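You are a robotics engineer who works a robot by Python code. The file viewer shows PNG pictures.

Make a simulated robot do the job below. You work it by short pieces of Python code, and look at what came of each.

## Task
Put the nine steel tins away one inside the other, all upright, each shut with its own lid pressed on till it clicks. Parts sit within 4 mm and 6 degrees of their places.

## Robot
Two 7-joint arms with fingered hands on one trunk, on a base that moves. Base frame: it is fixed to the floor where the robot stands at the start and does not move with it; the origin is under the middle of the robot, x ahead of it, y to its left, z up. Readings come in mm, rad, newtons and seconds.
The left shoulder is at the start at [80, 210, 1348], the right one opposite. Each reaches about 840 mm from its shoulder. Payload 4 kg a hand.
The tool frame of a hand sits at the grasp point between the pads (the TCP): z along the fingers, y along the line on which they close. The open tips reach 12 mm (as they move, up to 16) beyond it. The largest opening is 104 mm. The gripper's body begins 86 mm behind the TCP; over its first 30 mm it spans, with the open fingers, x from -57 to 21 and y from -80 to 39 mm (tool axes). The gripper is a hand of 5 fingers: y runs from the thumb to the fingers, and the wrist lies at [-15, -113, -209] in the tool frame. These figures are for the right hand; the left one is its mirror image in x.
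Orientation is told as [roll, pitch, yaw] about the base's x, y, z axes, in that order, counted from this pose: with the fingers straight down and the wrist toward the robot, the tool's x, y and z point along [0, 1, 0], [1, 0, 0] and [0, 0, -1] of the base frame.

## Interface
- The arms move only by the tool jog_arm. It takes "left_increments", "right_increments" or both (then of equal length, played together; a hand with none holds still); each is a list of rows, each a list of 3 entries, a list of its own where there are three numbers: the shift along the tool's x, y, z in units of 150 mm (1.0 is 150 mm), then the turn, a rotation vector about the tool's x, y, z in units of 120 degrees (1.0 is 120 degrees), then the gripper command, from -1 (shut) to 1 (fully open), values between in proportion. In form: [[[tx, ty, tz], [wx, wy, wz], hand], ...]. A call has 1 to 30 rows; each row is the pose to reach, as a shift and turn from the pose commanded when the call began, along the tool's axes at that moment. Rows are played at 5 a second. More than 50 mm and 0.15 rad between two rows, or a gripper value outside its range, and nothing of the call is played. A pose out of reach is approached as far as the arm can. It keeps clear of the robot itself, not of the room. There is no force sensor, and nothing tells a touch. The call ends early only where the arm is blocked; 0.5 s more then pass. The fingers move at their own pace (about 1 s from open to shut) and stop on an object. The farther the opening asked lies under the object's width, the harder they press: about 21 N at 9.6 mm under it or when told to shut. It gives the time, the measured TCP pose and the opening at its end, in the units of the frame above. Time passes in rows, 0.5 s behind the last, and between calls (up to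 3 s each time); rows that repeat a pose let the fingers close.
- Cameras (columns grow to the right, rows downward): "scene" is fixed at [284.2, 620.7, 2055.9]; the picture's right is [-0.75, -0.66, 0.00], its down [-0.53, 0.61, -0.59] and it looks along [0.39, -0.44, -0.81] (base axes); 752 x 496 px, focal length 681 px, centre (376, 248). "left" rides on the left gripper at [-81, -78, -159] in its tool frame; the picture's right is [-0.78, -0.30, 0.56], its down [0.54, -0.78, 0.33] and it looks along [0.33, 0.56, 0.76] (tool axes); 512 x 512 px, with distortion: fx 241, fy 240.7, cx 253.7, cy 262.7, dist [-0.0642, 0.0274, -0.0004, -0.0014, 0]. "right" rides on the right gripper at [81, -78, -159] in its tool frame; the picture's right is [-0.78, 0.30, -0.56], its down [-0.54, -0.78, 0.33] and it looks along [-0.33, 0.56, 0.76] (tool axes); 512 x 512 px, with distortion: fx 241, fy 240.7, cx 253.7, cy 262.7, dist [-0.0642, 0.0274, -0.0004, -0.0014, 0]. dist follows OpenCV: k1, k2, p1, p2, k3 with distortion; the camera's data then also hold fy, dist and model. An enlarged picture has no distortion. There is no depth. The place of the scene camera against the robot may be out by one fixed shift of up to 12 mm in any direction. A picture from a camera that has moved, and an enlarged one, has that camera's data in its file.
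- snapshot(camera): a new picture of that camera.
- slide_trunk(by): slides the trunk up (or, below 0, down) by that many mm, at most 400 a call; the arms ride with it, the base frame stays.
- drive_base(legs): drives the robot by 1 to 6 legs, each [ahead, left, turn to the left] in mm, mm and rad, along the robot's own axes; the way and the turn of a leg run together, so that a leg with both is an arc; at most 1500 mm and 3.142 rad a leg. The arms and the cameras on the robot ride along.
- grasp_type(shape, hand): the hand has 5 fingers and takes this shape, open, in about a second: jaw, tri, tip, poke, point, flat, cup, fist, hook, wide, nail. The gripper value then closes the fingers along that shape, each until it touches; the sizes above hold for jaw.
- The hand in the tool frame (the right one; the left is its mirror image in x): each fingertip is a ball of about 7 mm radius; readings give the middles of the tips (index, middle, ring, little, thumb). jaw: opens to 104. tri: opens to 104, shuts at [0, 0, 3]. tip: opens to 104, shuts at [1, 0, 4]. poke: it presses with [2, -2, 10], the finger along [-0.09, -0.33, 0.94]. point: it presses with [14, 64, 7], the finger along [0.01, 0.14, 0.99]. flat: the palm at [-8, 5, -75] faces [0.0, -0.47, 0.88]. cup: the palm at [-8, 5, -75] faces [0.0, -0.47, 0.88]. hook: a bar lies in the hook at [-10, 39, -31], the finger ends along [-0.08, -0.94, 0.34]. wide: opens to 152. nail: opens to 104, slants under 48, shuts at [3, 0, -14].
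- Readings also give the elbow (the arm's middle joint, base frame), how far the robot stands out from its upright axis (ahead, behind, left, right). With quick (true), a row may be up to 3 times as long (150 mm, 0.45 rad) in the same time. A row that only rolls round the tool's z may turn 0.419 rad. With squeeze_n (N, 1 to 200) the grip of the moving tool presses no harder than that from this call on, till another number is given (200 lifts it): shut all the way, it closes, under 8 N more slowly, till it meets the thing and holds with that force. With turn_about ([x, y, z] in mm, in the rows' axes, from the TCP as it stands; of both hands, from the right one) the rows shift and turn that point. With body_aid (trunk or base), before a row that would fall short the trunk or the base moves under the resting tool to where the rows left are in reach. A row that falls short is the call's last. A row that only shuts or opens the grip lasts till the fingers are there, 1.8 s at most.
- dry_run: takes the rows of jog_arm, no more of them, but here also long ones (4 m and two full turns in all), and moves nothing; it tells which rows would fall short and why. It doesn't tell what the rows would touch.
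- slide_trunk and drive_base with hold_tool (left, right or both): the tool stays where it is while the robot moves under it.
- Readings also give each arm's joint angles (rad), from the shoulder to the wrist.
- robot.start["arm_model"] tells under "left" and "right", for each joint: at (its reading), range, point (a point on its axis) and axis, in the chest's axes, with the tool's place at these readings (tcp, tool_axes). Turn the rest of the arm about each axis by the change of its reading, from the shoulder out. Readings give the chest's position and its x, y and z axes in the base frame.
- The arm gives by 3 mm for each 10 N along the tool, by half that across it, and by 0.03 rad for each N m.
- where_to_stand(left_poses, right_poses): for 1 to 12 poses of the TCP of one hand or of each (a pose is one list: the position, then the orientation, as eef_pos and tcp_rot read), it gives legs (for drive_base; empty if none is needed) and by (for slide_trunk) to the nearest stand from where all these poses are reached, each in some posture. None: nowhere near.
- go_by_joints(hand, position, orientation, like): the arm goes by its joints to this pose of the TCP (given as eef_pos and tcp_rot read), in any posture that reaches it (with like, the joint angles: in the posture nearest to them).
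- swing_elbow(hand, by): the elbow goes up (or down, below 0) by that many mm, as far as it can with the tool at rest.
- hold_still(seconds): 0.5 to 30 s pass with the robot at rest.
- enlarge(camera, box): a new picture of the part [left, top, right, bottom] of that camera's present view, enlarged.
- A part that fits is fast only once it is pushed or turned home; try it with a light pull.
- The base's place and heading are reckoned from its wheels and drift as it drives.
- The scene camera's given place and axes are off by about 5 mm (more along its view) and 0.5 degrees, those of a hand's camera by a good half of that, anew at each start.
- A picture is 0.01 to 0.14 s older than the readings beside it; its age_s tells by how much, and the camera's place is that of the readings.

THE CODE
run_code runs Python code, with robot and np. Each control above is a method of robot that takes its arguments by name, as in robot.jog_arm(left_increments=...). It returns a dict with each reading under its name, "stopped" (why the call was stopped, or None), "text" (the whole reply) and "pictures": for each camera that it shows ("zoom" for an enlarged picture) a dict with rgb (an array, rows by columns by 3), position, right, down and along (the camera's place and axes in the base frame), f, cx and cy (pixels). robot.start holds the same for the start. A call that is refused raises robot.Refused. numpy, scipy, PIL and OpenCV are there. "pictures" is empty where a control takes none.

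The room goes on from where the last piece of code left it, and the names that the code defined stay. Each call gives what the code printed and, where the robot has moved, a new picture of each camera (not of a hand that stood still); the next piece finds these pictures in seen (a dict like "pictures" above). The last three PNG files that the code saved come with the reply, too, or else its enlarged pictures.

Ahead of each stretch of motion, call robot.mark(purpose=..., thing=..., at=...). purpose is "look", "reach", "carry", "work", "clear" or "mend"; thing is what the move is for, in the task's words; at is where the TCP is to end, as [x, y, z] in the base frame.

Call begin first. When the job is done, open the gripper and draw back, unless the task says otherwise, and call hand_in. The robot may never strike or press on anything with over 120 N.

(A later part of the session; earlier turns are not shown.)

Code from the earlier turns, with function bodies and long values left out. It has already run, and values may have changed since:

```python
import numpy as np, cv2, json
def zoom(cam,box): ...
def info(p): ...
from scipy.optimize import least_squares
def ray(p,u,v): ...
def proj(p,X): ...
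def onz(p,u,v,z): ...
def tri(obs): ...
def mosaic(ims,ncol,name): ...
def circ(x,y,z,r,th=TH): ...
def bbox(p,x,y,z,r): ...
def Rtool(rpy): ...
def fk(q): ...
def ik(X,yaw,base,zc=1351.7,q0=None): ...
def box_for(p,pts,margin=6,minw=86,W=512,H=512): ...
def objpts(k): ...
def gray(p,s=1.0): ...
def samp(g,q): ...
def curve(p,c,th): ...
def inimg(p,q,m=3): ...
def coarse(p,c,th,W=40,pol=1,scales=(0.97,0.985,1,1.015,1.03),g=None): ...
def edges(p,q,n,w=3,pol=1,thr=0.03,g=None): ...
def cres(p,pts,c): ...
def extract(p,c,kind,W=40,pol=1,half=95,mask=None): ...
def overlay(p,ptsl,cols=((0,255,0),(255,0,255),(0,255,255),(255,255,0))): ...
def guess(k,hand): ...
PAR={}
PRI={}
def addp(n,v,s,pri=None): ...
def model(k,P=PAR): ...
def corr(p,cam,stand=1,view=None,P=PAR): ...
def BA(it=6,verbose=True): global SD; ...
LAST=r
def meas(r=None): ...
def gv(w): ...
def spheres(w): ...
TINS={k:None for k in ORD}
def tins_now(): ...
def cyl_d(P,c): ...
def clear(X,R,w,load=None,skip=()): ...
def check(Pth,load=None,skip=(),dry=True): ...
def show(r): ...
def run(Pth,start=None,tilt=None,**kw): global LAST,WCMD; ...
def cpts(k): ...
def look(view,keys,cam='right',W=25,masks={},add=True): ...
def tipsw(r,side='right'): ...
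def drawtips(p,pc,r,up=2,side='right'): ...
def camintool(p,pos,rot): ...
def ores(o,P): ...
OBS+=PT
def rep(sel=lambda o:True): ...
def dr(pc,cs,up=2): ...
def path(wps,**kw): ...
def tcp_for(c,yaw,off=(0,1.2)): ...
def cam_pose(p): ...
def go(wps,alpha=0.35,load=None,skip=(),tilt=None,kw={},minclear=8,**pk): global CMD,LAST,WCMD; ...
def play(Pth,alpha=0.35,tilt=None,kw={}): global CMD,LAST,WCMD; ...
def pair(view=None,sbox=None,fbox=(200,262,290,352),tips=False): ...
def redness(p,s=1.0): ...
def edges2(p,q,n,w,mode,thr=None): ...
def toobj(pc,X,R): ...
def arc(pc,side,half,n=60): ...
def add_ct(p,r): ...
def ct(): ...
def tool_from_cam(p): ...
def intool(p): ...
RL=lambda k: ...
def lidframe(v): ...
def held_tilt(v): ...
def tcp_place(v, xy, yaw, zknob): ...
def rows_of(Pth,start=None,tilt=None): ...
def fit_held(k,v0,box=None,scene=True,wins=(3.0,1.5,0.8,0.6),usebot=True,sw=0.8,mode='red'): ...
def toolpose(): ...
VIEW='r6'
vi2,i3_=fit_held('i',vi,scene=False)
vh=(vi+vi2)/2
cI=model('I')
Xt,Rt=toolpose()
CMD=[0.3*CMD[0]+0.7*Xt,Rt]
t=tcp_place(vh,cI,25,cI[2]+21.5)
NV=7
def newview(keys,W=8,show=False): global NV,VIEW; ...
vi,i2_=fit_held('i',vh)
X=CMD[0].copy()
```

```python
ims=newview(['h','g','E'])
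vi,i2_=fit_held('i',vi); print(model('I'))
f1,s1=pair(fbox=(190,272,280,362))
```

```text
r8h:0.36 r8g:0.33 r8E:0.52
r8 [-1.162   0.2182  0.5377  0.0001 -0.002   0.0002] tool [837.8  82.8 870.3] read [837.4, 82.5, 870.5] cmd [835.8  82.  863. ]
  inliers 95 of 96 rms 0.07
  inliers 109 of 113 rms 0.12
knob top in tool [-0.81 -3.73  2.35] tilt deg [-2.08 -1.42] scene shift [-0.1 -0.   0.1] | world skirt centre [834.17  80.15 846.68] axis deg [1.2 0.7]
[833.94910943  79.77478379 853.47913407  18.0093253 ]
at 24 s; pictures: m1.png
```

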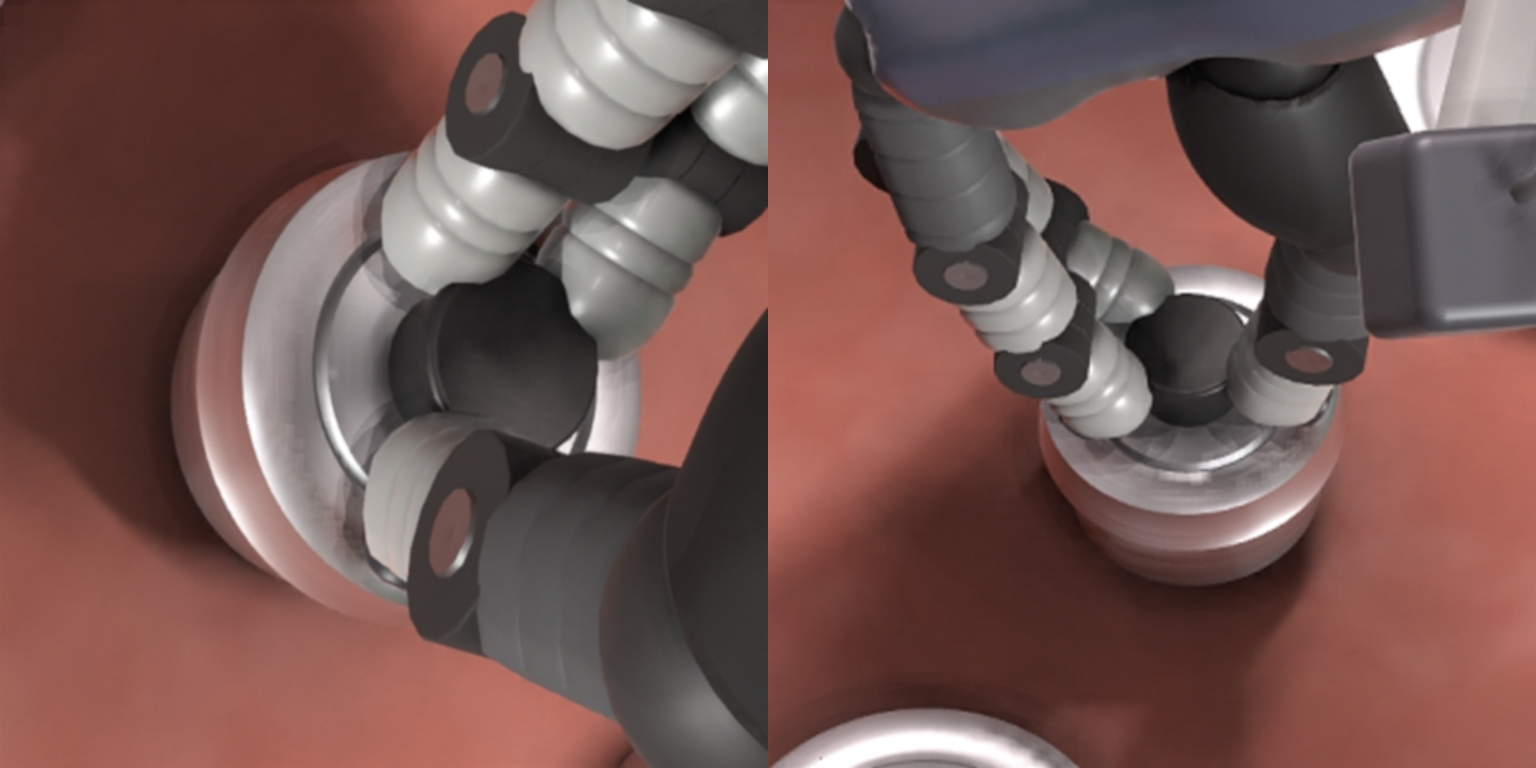

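```python
X=CMD[0].copy()
r=play([[X[0],X[1],z,25,0] for z in (868,872,876,882,890)],alpha=0.3)
f1,s1=pair(fbox=(190,272,280,362))
```

```text
t 25.0 stop None pos [836.4, 81.1, 889.2] rot [0.022, 0.073, 0.438] w 6.5 
 tips [[9.6, 5.5, 3.7], [-8.7, 7.8, 5.2], [0.1, -18.5, 3.3]] q [0.494, -0.009, -0.284, 1.709, -0.03, -1.124, 0.087] elbow [491.9, -125.2, 1048.1] chest [321.4, -7.4, 1350.5] base [319.1, -5.4, 0.722]
 err [ 0.6 -0.9 -0.8] [0.0031 0.0011 0.0007]
at 25 s; pictures: scene, right, m1.png
```

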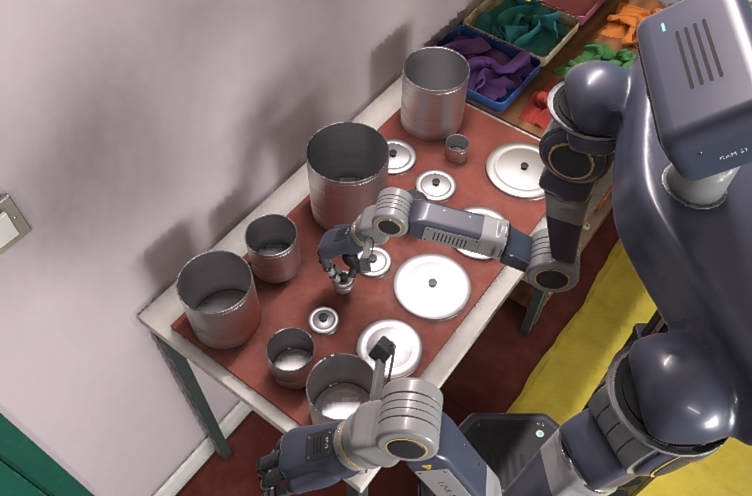

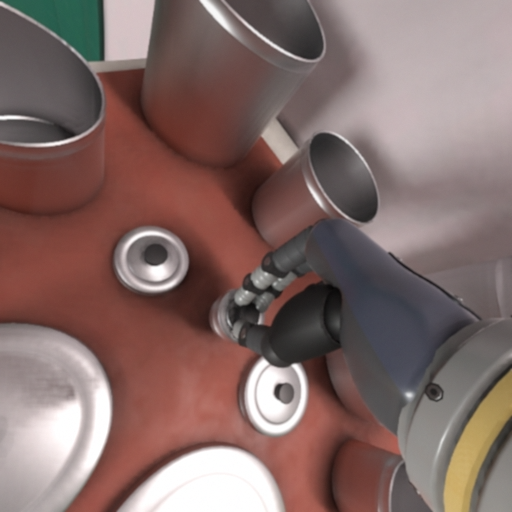

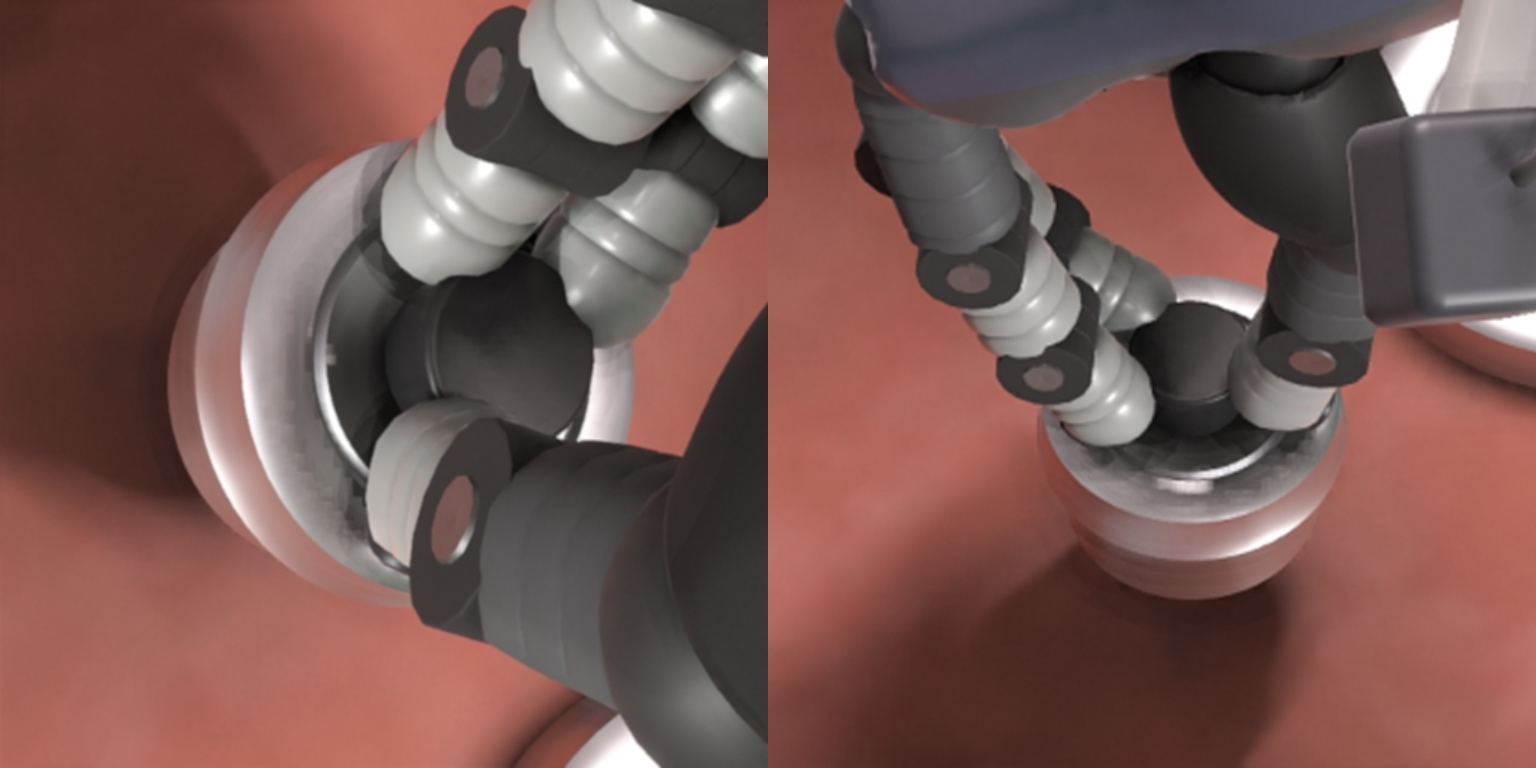

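```python
VIEW=None
vi,i2_=fit_held('i',vi)
Xt,Rt=toolpose(); Xl,Rl=lidframe(vi)
pcs=toobj(toobj(corr(s1,'scene'),Xt,Rt),Xl,Rl); pcf=toobj(intool(f1),Xl,Rl)
cs=[(0,0,-12.4,22.6),(0,0,-21.5,23.2),(0,0,-39.3,20.3)]
mosaic([dr(pcf,cs,1.5),dr(pcs,cs,1.55)[:768,198:966]],2,'m3.png')
del TINS['I']
cH=model('H'); print(cH)
for yaw in (-90,-75,-60,-45,-30,0,20,40):
    print(yaw,'H',clear(np.array([cH[0],cH[1],874]),Rtool([0,0,np.radians(yaw)]),20,skip='H'),'G',clear(np.array([*model('G')[:2],893]),Rtool([0,0,np.radians(yaw)]),20,skip='G'),'g',clear(np.array([*model('g')[:2],854]),Rtool([0,0,np.radians(yaw)]),26),'h',clear(np.array([*model('h')[:2],854]),Rtool([0,0,np.radians(yaw)]),26))
```

```text
inliers 95 of 96 rms 0.08
  inliers 109 of 115 rms 0.13
knob top in tool [-1.03 -2.67  3.75] tilt deg [-4.48  0.35] scene shift [-0.6  0.1 -0.1] | world skirt centre [832.63  81.15 864.72] axis deg [ 0.5 -1.6]
[ 895.37530584 -387.12191254  873.69159296   26.73169417]
-90 H (26, 'B', 4) G (23, 'A', 20) g (44, 'A', 4) h (7, 'F', 11)
-75 H (17, 'B', 4) G (23, 'A', 22) g (36, 'A', 4) h (5, 'F', 11)
-60 H (9, 'B', 4) G (29, 'A', 22) g (29, 'A', 4) h (7, 'F', 11)
-45 H (5, 'B', 4) G (28, 'A', 6) g (27, 'A', 4) h (14, 'F', 11)
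-30 H (5, 'B', 4) G (19, 'A', 4) g (28, 'A', 4) h (25, 'F', 11)
0 H (6, 'B', 5) G (5, 'A', 4) g (28, 'A', 16) h (45, 'D', 22)
20 H (-1, 'B', 16) G (4, 'A', 4) g (19, 'A', 16) h (45, 'D', 22)
40 H (-5, 'B', 16) G (3, 'A', 5) g (17, 'A', 16) h (39, 'F', 4)
at 25 s; pictures: m3.png
```

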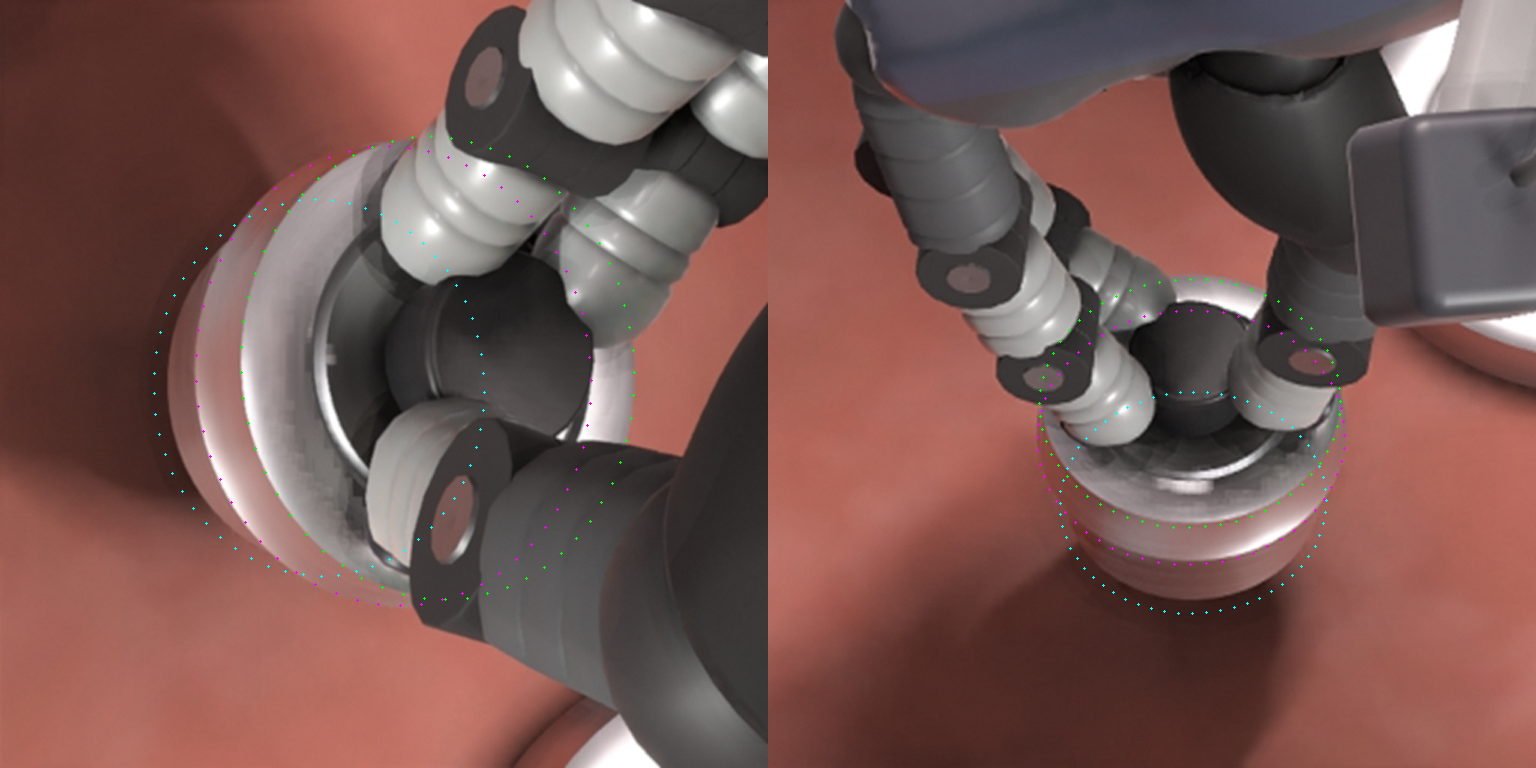

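```python
def spheres(w):
    h=w/2+7
    S=[(9,h,5,8),(-9,h,5,8),(9,h+8,-13,10),(-9,h+8,-13,10),(9,h*0.85+19,-32,10),(-9,h*0.85+24,-34,10),(9,27,-72,14),(-9,27,-72,14),
       (0,-h,4,8),(0,-h-10,-20,12),(0,-h/2-33,-50,15),(0,-58,-80,21),(-27,30,-42,12),(-45,25,-46,12),(-27,5,-40,12),(-42,0,-45,12),
       (-42,20,-95,18),(3,20,-95,18),(-40,-20,-115,22),(3,-20,-115,22),(-15,-68,-150,45),(-15,-113,-209,58),(86,-86,-170,30)]
    return np.array(S,float)
vh=vi.copy(); TILT=held_tilt(vh)
t=tcp_place(vh,cH,-60,cH[2]+39.5+14); print(t)
robot.mark(purpose='carry',thing='smallest tin, shut',at=[float(t[0]),float(t[1]),875])
r=go([[818,40,935,18,0],[785,-160,968,-15,0],[t[0]-32,t[1]+55,t[2]+20,-52,0],[*t,-60,0]],load=(24,44))
```

```text
[ 897.76204957 -389.15140763  930.71643376]
16 rows; least clearance (13, 'H', 'load') at [ 898. -389.  931.  -60.    0.]
t 28.6 stop None pos [896.3, -389.9, 930.1] rot [-0.007, 0.08, -1.048] w 7.0 
 tips [[9.0, 4.7, 4.3], [-8.8, 9.2, 3.6], [-1.1, -18.2, 1.6]] q [1.052, 0.377, 0.314, 1.433, -0.34, -1.271, 0.407] elbow [604.4, -138.5, 1060.5] chest [321.3, -7.8, 1350.6] base [319.1, -5.4, 0.722]
 err [-1.5 -0.7 -0.6] [ 0.0012  0.0017 -0.0005]
at 29 s; pictures: scene, right
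```

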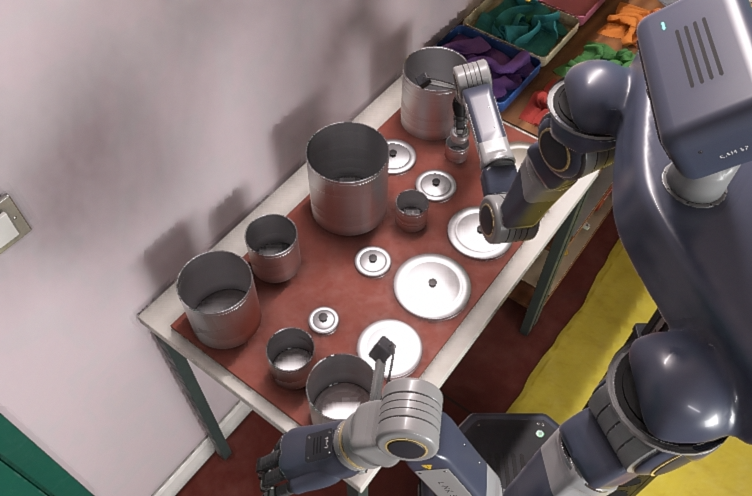

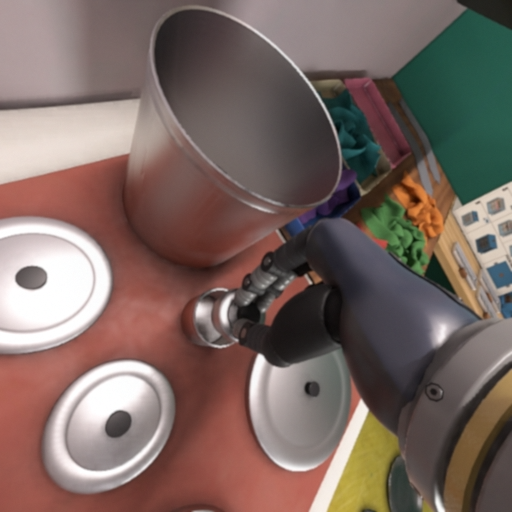

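```python
ims=newview(['H','B'],show=True)
vi,i2_=fit_held('i',vh); print(model('H'))
f1,s1=pair(fbox=(170,262,280,372))
mosaic(ims+i2_,2,'m2.png')
```

```text
r9 H 67 [ 895.2 -387.2  873.7   26.7] model [ 895.4 -387.1  873.7   26.7] 0.88
r9 B 117 [1020.1 -445.9  990.5   76.7] model [1021.3 -447.2  990.5   77.3] 0.65

r9H:0.89 r9B:0.44
r9 [ 0.0646 -0.0692  0.9678  0.002  -0.0007 -0.0001] tool [ 896.6 -389.2  929.5] read [896.3, -389.9, 930.1] cmd [ 897.3 -389.4  930.5]
  inliers 77 of 79 rms 0.05
  inliers 93 of 116 rms 0.15
knob top in tool [-1.88 -2.04  4.5 ] tilt deg [-5.74 -0.01] scene shift [ 0.3  0.5 -0.2] | world skirt centre [ 893.75 -388.52  903.74] axis deg [-0.1  1.1]
[ 895.32365323 -386.96061187  873.83239045   26.7414215 ]
at 29 s; pictures: m1.png, m2.png
```

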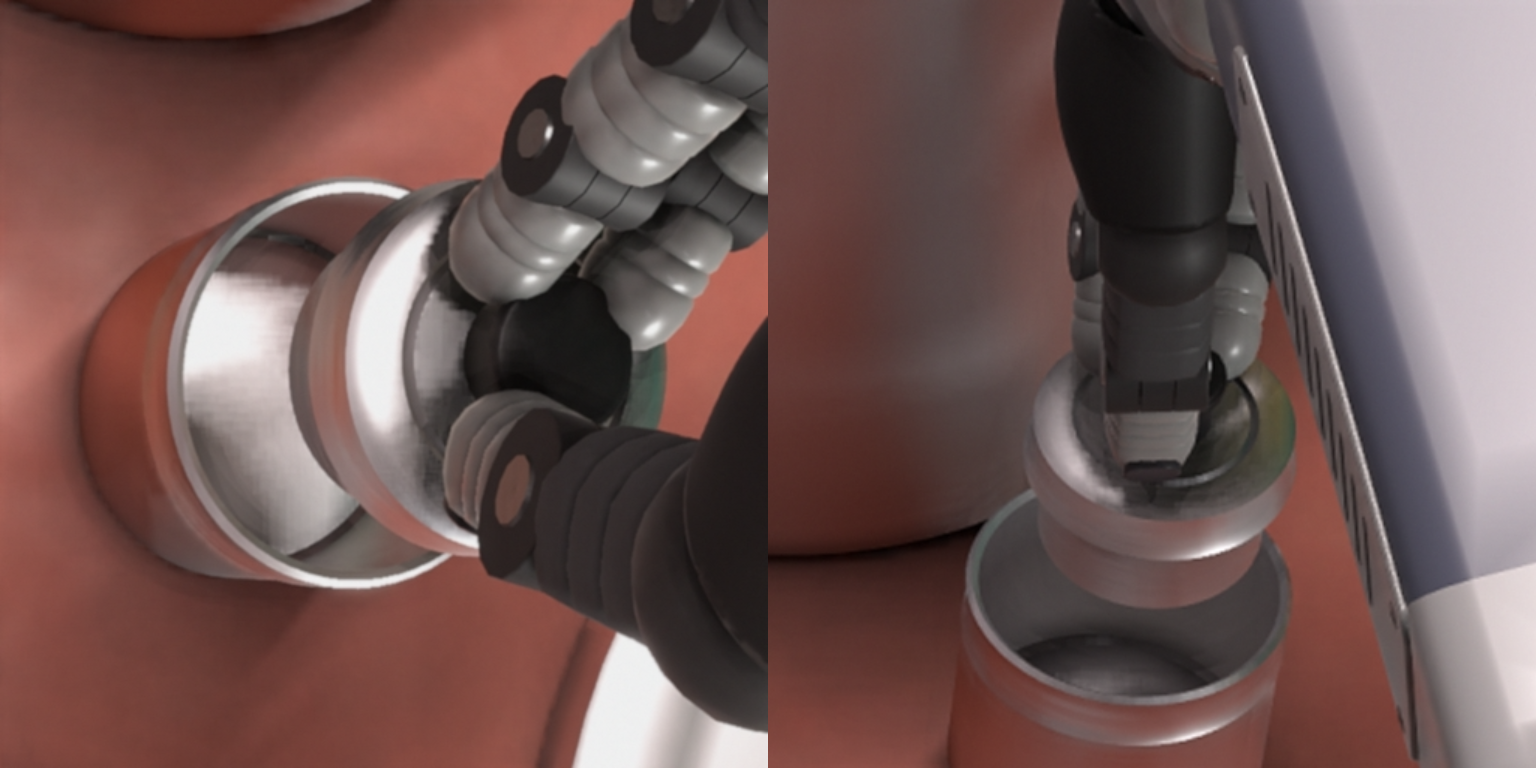

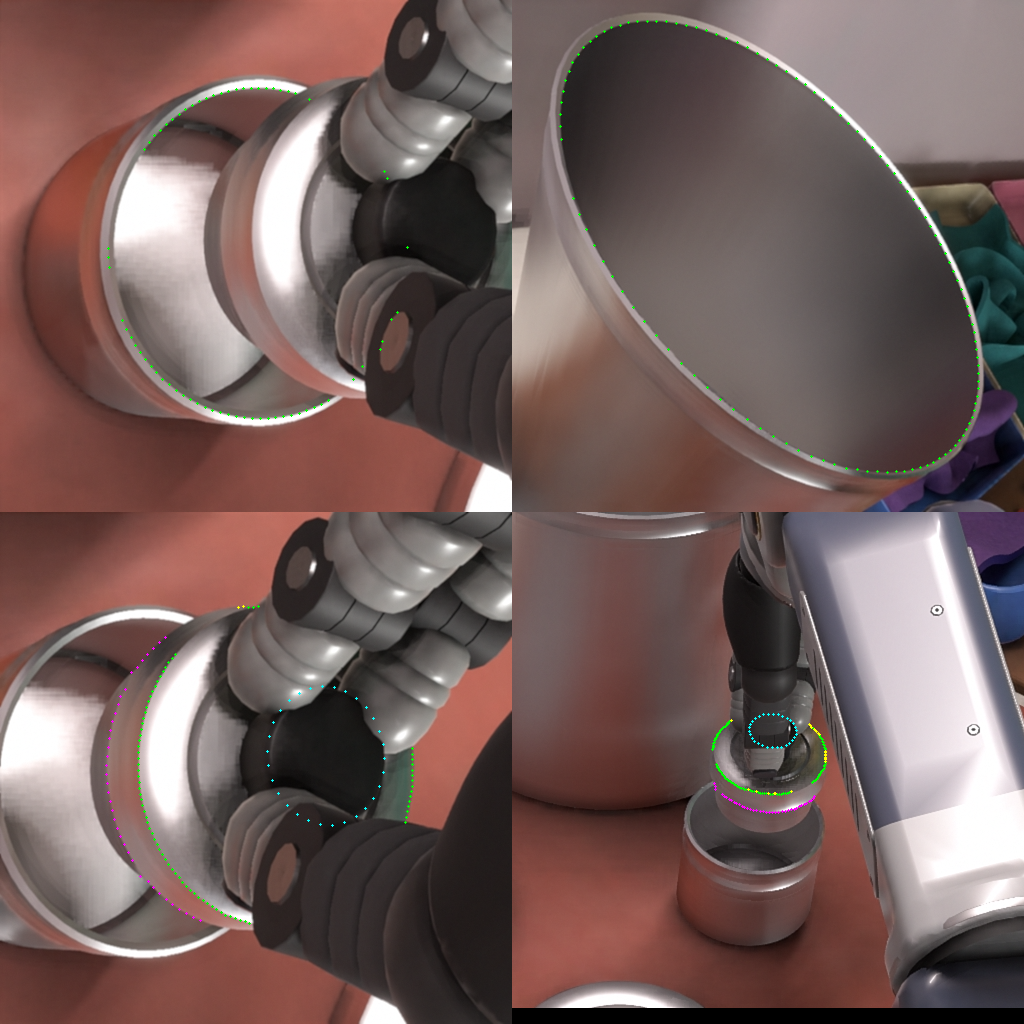

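```python
vh=(vi+vh)/2*0+vi; TILT=held_tilt(vh); cH=model('H')
Xt,Rt=toolpose(); CMD=[0.4*CMD[0]+0.6*Xt,CMD[1]]
t=tcp_place(vh,cH,-60,870.7); print(t)
r=go([[t[0],t[1],915,-60,0],[*t,-60,0]],step=9,skip='H',alpha=0)
```

```text
[ 898.1879062  -388.16789212  874.97277868]
9 rows; least clearance (15, 'B', 4) at [ 898. -389.  922.  -60.    0.]
t 30.9 stop None pos [899.4, -389.4, 879.1] rot [0.002, 0.087, -1.045] w 8.3 
 tips [[7.2, 5.5, 4.0], [-9.8, 7.7, 3.6], [-0.2, -18.5, 2.9]] q [1.054, 0.351, 0.325, 1.293, -0.339, -1.112, 0.452] elbow [598.5, -133.2, 1061.6] chest [319.7, -7.8, 1351.5] base [319.0, -5.4, 0.722]
 err [ 1.2 -1.2  4.1] [-0.0105 -0.0082  0.002 ]
at 31 s; pictures: scene, right
```

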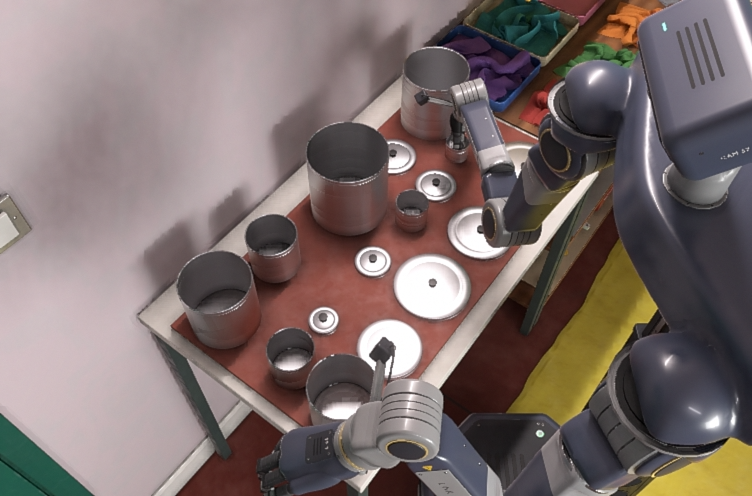

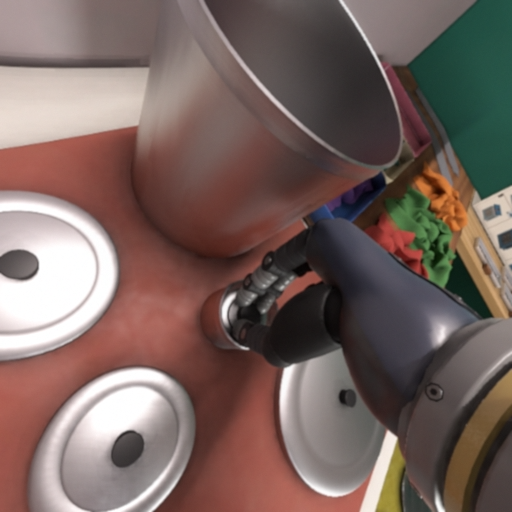

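```python
ims=newview(['e','a','f'],show=True)
f1,s1=pair(fbox=(195,262,295,362))
addp('H2',model('H')[:2],200)
p=f1; pc=corr(p,'right',1,VIEW); pts,c=extract(pc,model('H'),'rim',W=15); print('H now',c,model('H'))
Xt,Rt=toolpose(); print('knob top',Xt+Rt@vh[:3])
```

```text
r10 e 33 [1005.4 -278.7  850.4    9.4] model [1004.2 -276.8  850.4    9.3] 0.27
r10 a 50 [ 742.4 -458.5  850.4    9.2] model [ 743.6 -455.7  850.4    9.3] 0.3
r10 f 44 [ 869.9 -275.6  850.4    9.5] model [ 869.  -274.2  850.4    9.3] 0.67

r10e:0.44 r10a:0.57 r10f:0.86
r10 [-0.6577  0.7571 -0.7771  0.0028 -0.0009  0.0014] tool [ 899.6 -389.   879.1] read [899.4, -389.4, 879.1] cmd [ 898.2 -388.2  875. ]
H now [ 896.17092468 -388.73530215  873.3311966    26.3459355 ] [ 895.29795603 -387.51802561  873.3311966    26.74773511]
knob top [ 896.74794273 -387.78275136  874.80073445]
at 31 s; pictures: m1.png
```

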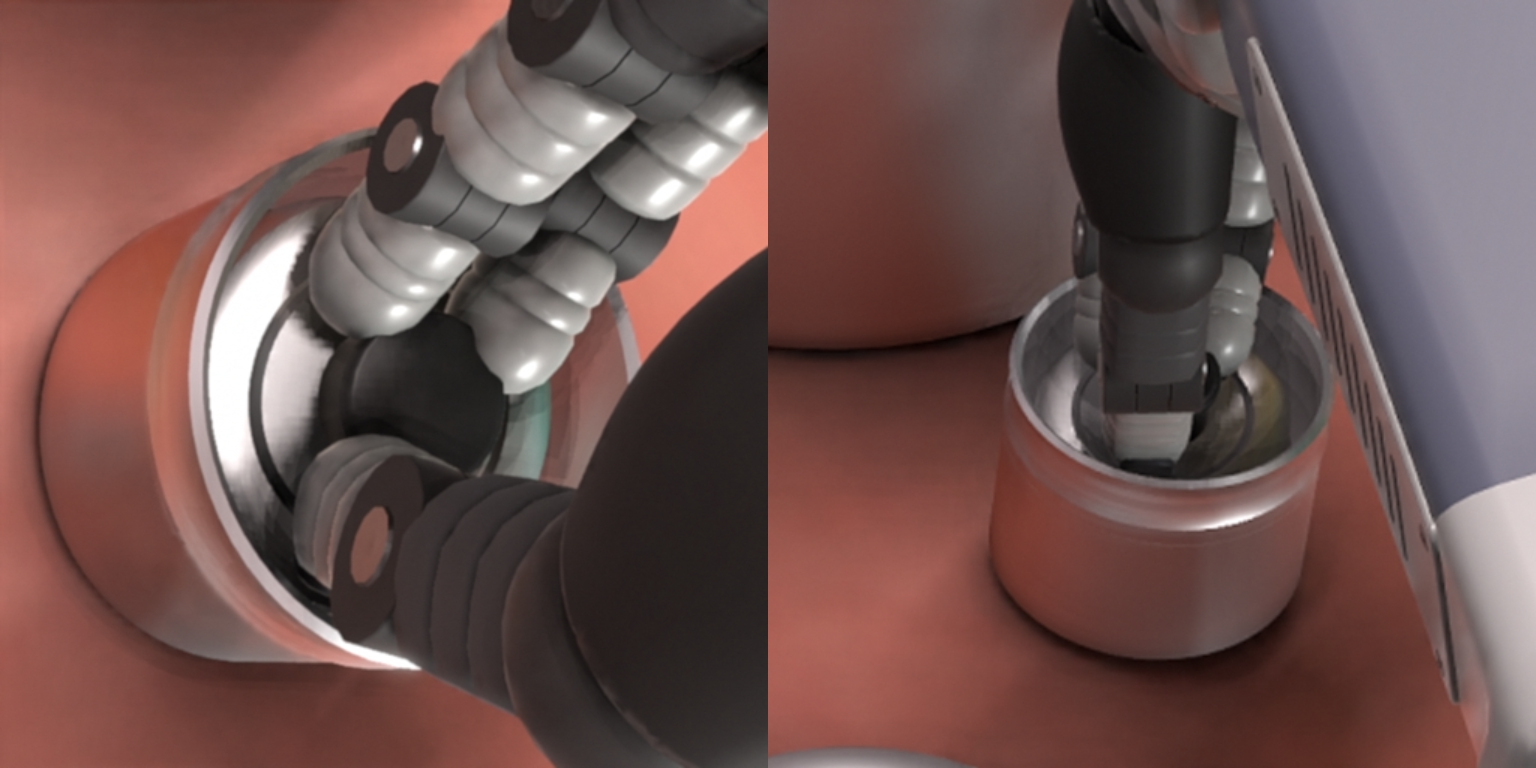

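```python
def fit_knob(p,pc,c0,W=6):
    return extract(pc,c0,'knob',W=W)
# floor edge of H in earlier views
ims=[]
for o in OBS:
    if o['k']=='H' and o['view'] in('r2','r3','r4','s'):
        pc=corr(o['p'],o['cam'],1,o['view']); c=model('H')
        im=dr(pc,[(c[0],c[1],828.9+2,c[3]),(c[0],c[1],828.9+5,c[3]),(c[0],c[1],828.9,c[3]+2.2)],1.5); ims.append(im[:768,:768] if o['cam']!='scene' else im[:768,180:948])
mosaic(ims,2,'m2.png')
Xt,Rt=toolpose(); pc=corr(f1,'right',1,VIEW); pcs=corr(s1,'scene')
ims=[]
for z in (874.8,):
    k=Xt+Rt@vh[:3]; cs=[(k[0],k[1],z,9.3),(k[0],k[1],z-12.4,22.6),(k[0],k[1],z-11.2,15.4),(896.2,-388.7,873.3,26.5)]
    ims+=[dr(pc,cs,1.5),dr(pcs,cs,1.55)[:768,198:966]]
mosaic(ims,2,'m3.png')
```

```text
at 31 s; pictures: m2.png, m3.png
```

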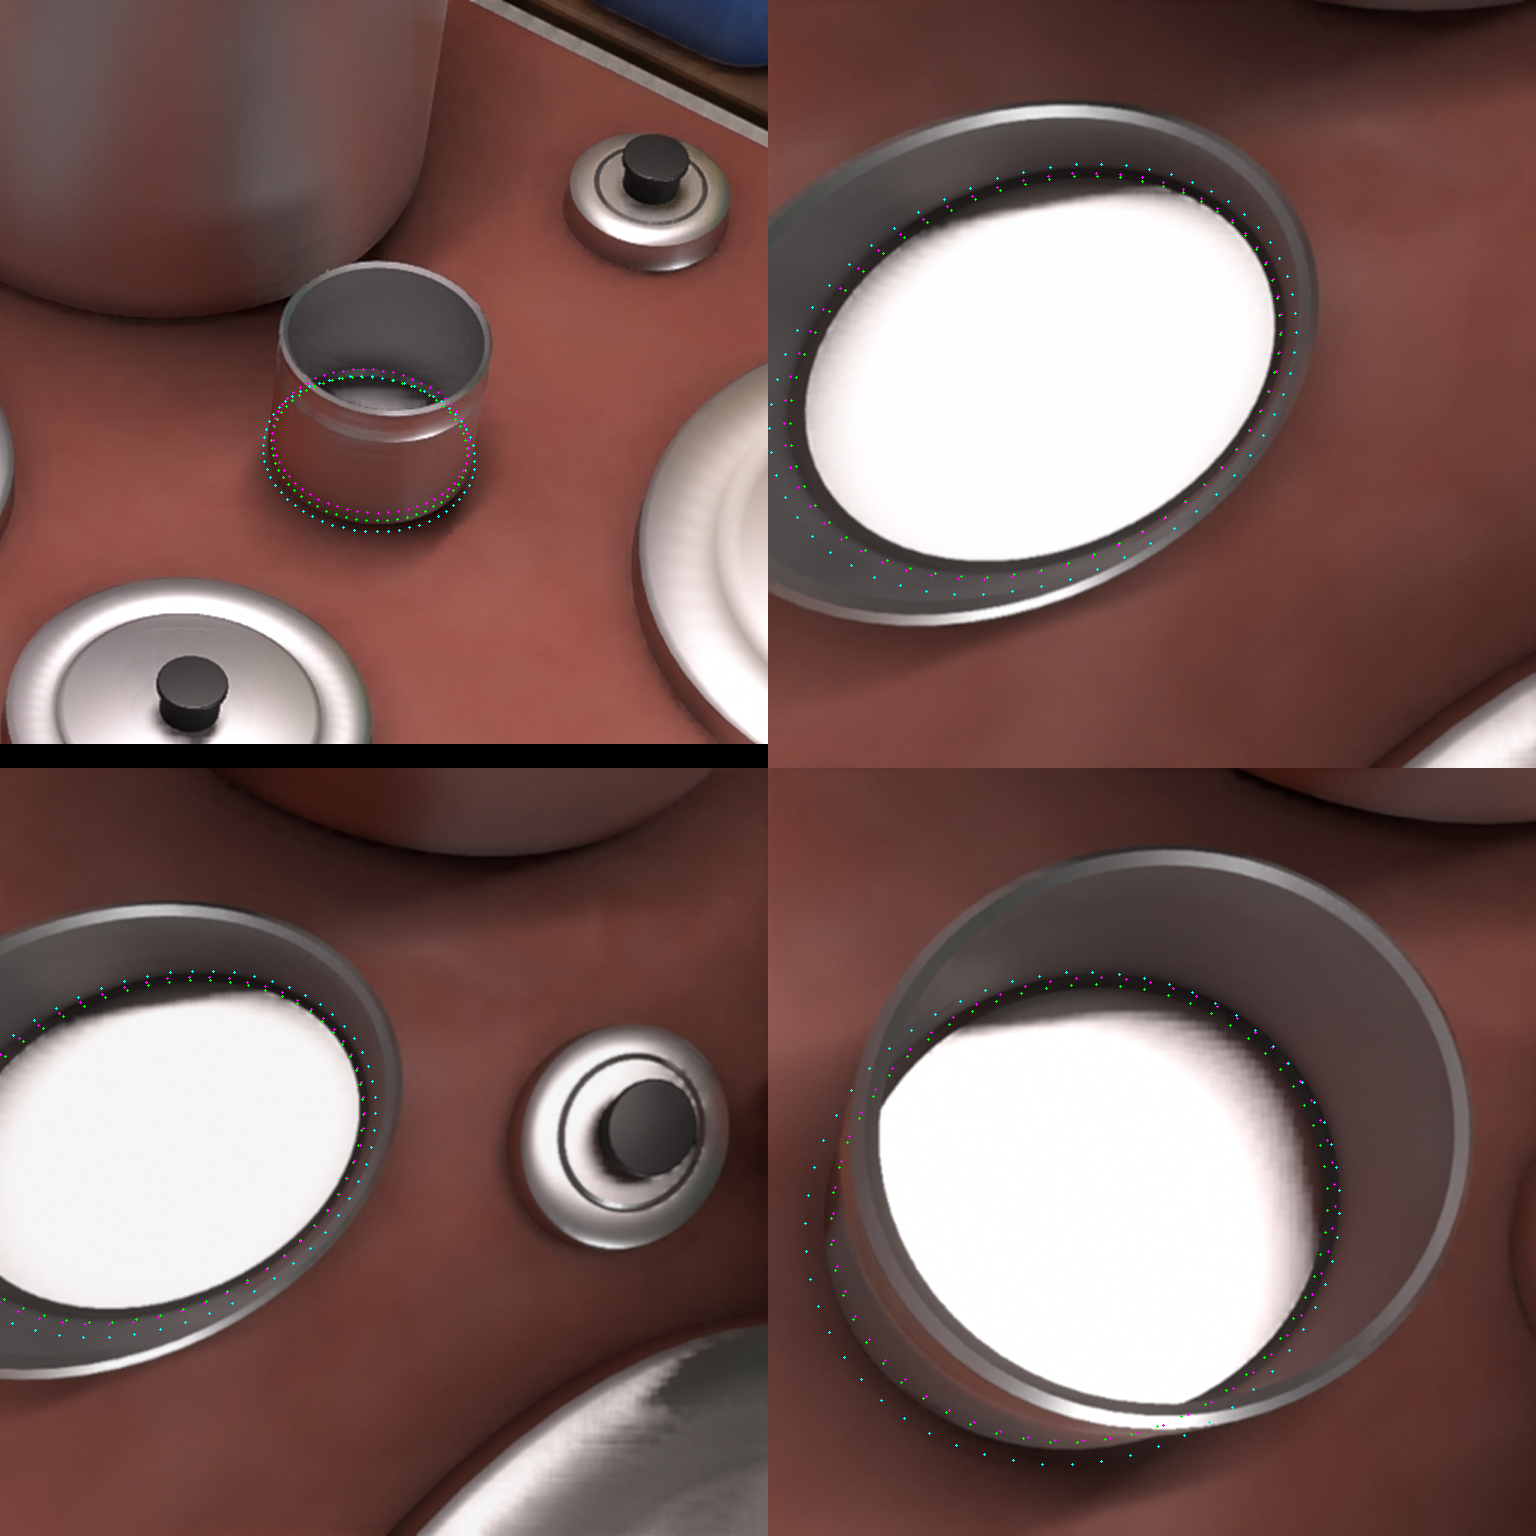

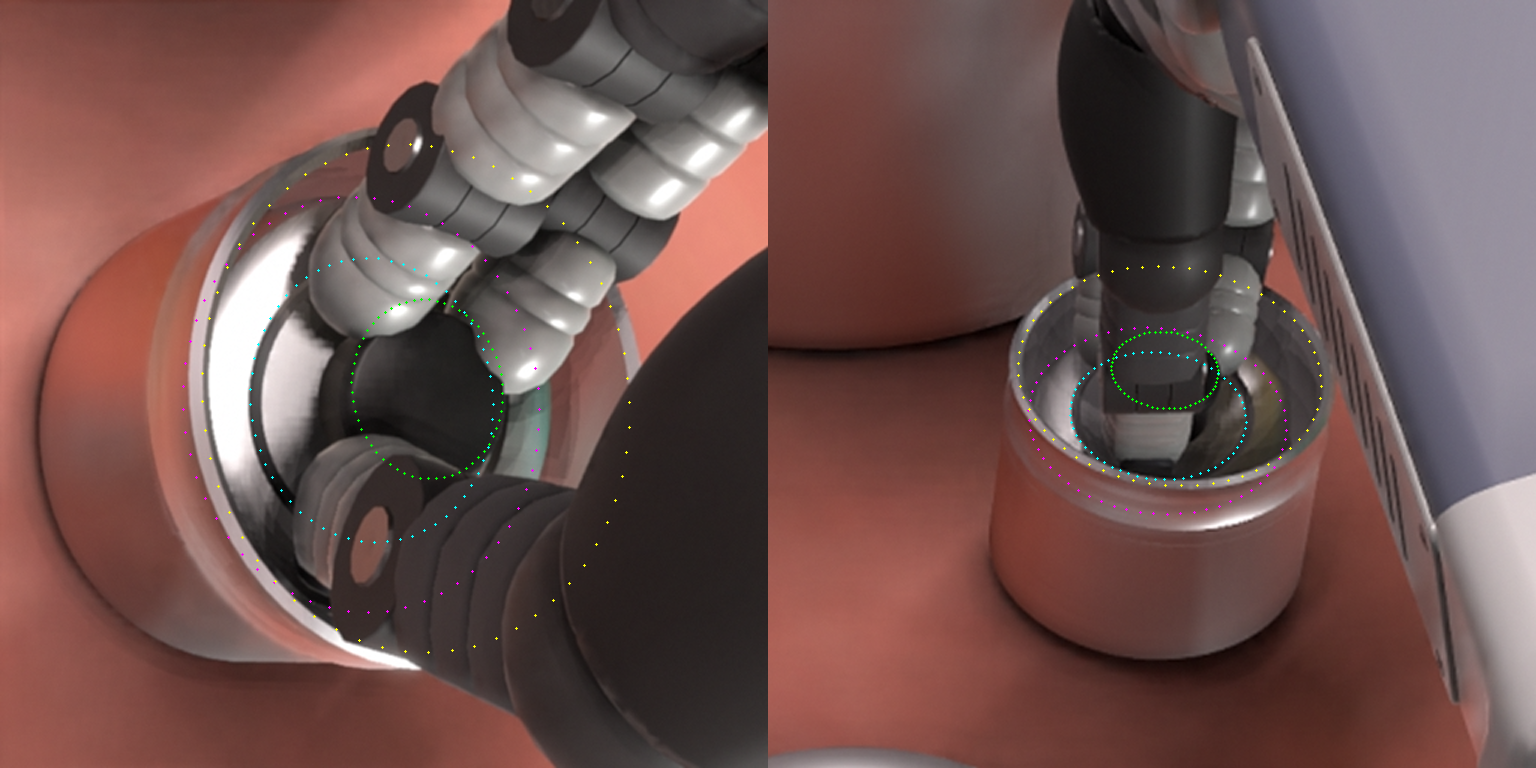

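```python
def ty(yaw): return np.array([np.cos(np.radians(yaw)),np.sin(np.radians(yaw)),0])
X=CMD[0].copy(); d=ty(-60)
robot.mark(purpose='clear',thing='smallest tin, shut',at=[float(X[0]),float(X[1]),905])
A=np.array([X[0],X[1],878.6])
r=play([[*A,-60,0],[*(A-1.0*d+[0,0,0.6]),-60,21],[*(A-2*d+[0,0,1.5]),-60,21],[*(A-2*d+[0,0,5]),-60,21],[*(A-2*d+[0,0,14]),-60,21],[*(A-6*d+[0,0,28]),-60,26]],alpha=0.3,tilt=TILT)
f1,s1=pair(fbox=(170,262,280,372))
```

```text
t 32.6 stop None pos [893.8, -383.2, 906.5] rot [-0.001, 0.102, -1.046] w 28.1 
 tips [[9.1, 19.8, 4.8], [-8.5, 21.0, 3.7], [0.7, -22.2, 3.4]] q [1.075, 0.349, 0.281, 1.393, -0.318, -1.227, 0.436] elbow [597.4, -138.0, 1058.5] chest [320.6, -8.8, 1350.6] base [319.1, -5.4, 0.722]
 err [-1.4 -0.2 -0.1] [0.001  0.0019 0.0013]
at 33 s; pictures: scene, right, m1.png
```

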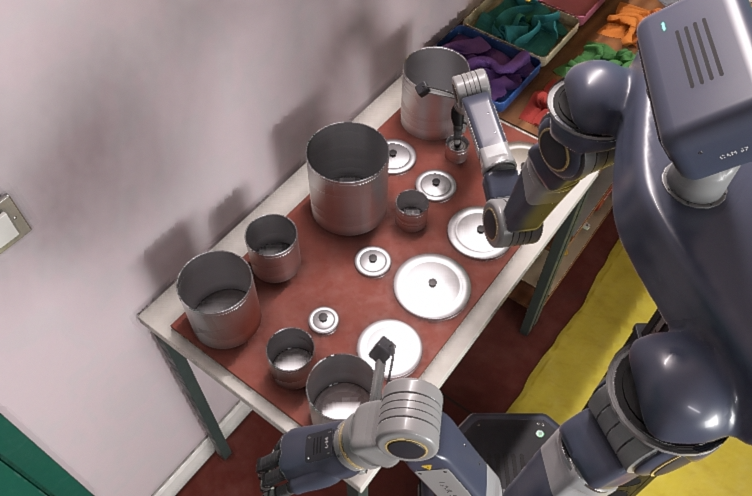

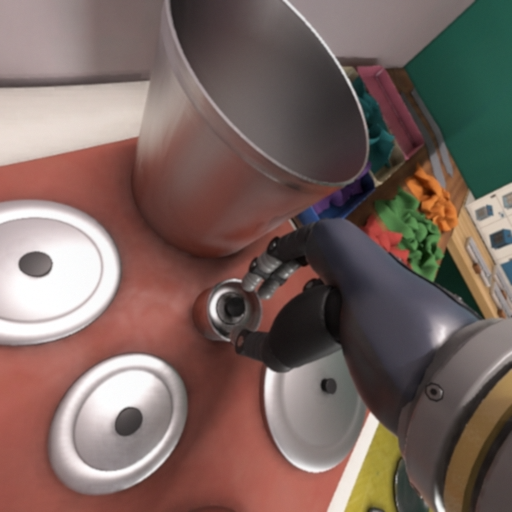

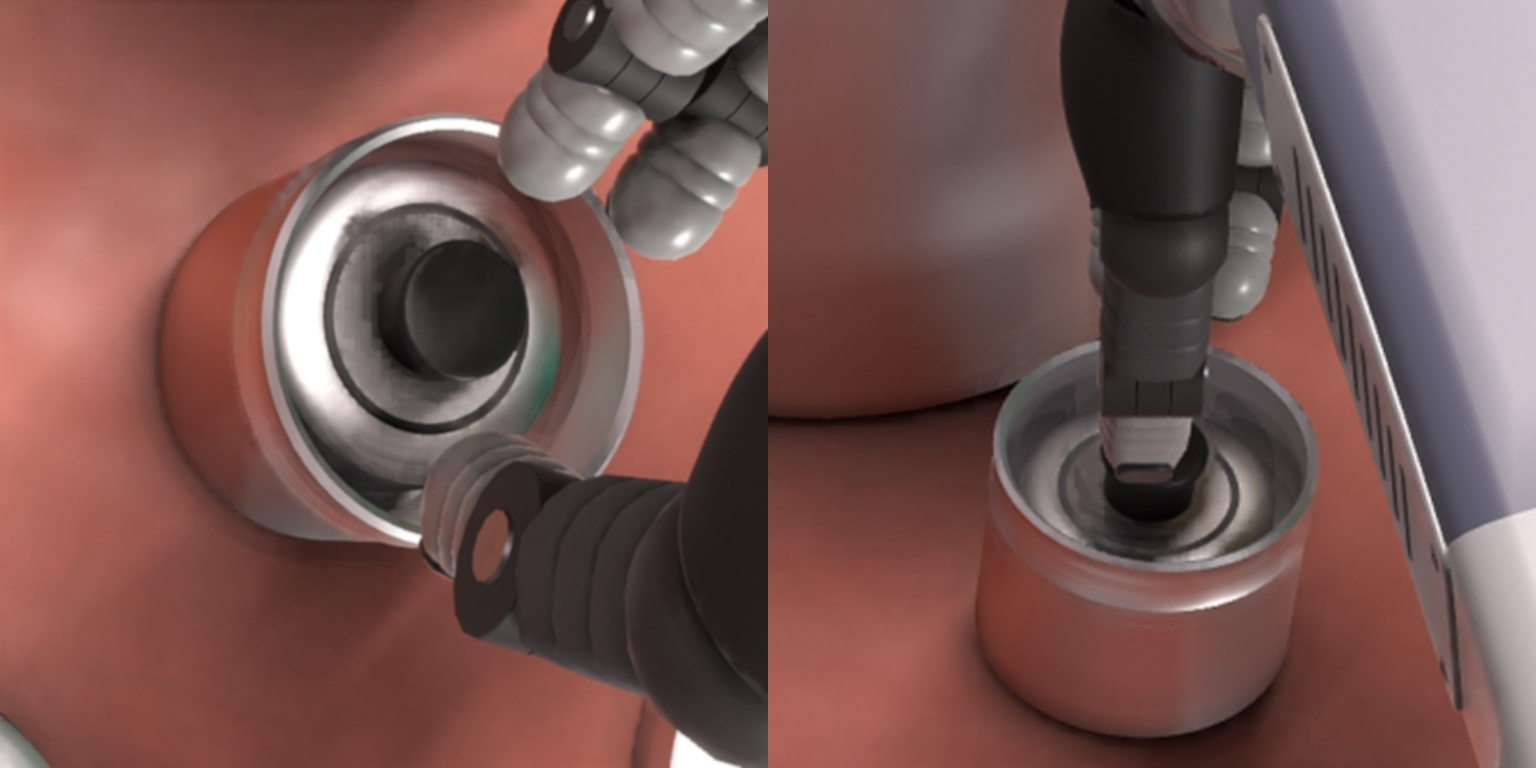

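```python
PAR['H2']=np.array([896.2,-388.7]); PRI['H2']=PAR['H2'].copy(); TINS['H']='H2'
ims=newview(['H2','e','a','f'],show=True)
ims+=look('s',['H2'],cam='scene',W=8); BA(2,False); print(model('H2'),model('H'))
def knob3d(c0,r=9.3,views=('right','scene'),W=12):
    V=[];ims=[]
    for cam in views:
        pc=corr(seen[cam],cam,1,VIEW if cam=='right' else None)
        p=zoom(cam,box_for(pc,circ(*c0,12),8,*((86,512,512) if cam!='scene' else (84,752,496)))); pc=corr(p,cam,1,VIEW if cam=='right' else None)
        pts,c=extract(pc,[*c0,r],'knob',W=W); V.append((pc,pts)); im=overlay(p,[pts]); ims.append(im[:,120:632] if cam=='scene' else im)
    s=least_squares(lambda v:np.r_[np.concatenate([cres(pc,pts,(*v,r))*np.linalg.norm(pc['position']-v)/pc['f'] for pc,pts in V if len(pts)>5]),(v[2]-c0[2])*0.02],c0,loss='soft_l1',f_scale=0.1)
    return s.x,ims
kk,i2_=knob3d([896.5,-388,872.5],views=('right',)); print('knob',kk)
pc=corr(s1,'scene'); mosaic(ims[:1]+ims[-1:]+i2_+[dr(pc,[(*kk,9.3),(kk[0],kk[1],kk[2]-11.2,15.4)],1)[:,120:632]],2,'m2.png')
```

```text
r11 H2 43 [ 895.5 -387.   873.3   25.8] model [ 896.2 -388.7  873.3   26.7] 0.95
r11 e 50 [1003.4 -278.3  849.8    9.4] model [1004.4 -277.6  849.8    9.3] 0.27
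r11 a 50 [ 742.2 -457.3  849.8    9.1] model [ 743.5 -456.3  849.8    9.3] 0.31
r11 f 49 [ 868.4 -275.4  849.8    9.4] model [ 869.1 -274.7  849.8    9.3] 0.61

r11H2:2.49 r11e:0.51 r11a:0.55 r11f:0.75
r11 [-0.0312  0.7348  0.4738 -0.0006 -0.0035  0.0002] tool [ 894.4 -383.2  907.2] read [893.8, -383.2, 906.5] cmd [ 894.8 -383.   906.6]
s H2 95 [ 894.7 -387.   873.2   26.3] model [ 895.2 -387.3  873.2   26.7] 0.49
[ 895.00921068 -387.32230955  872.96572465   26.67377459] [ 895.24211422 -387.84046365  872.96572465   26.67377459]
knob [ 895.82511058 -390.00855513  870.96560754]
at 33 s; pictures: m2.png
```

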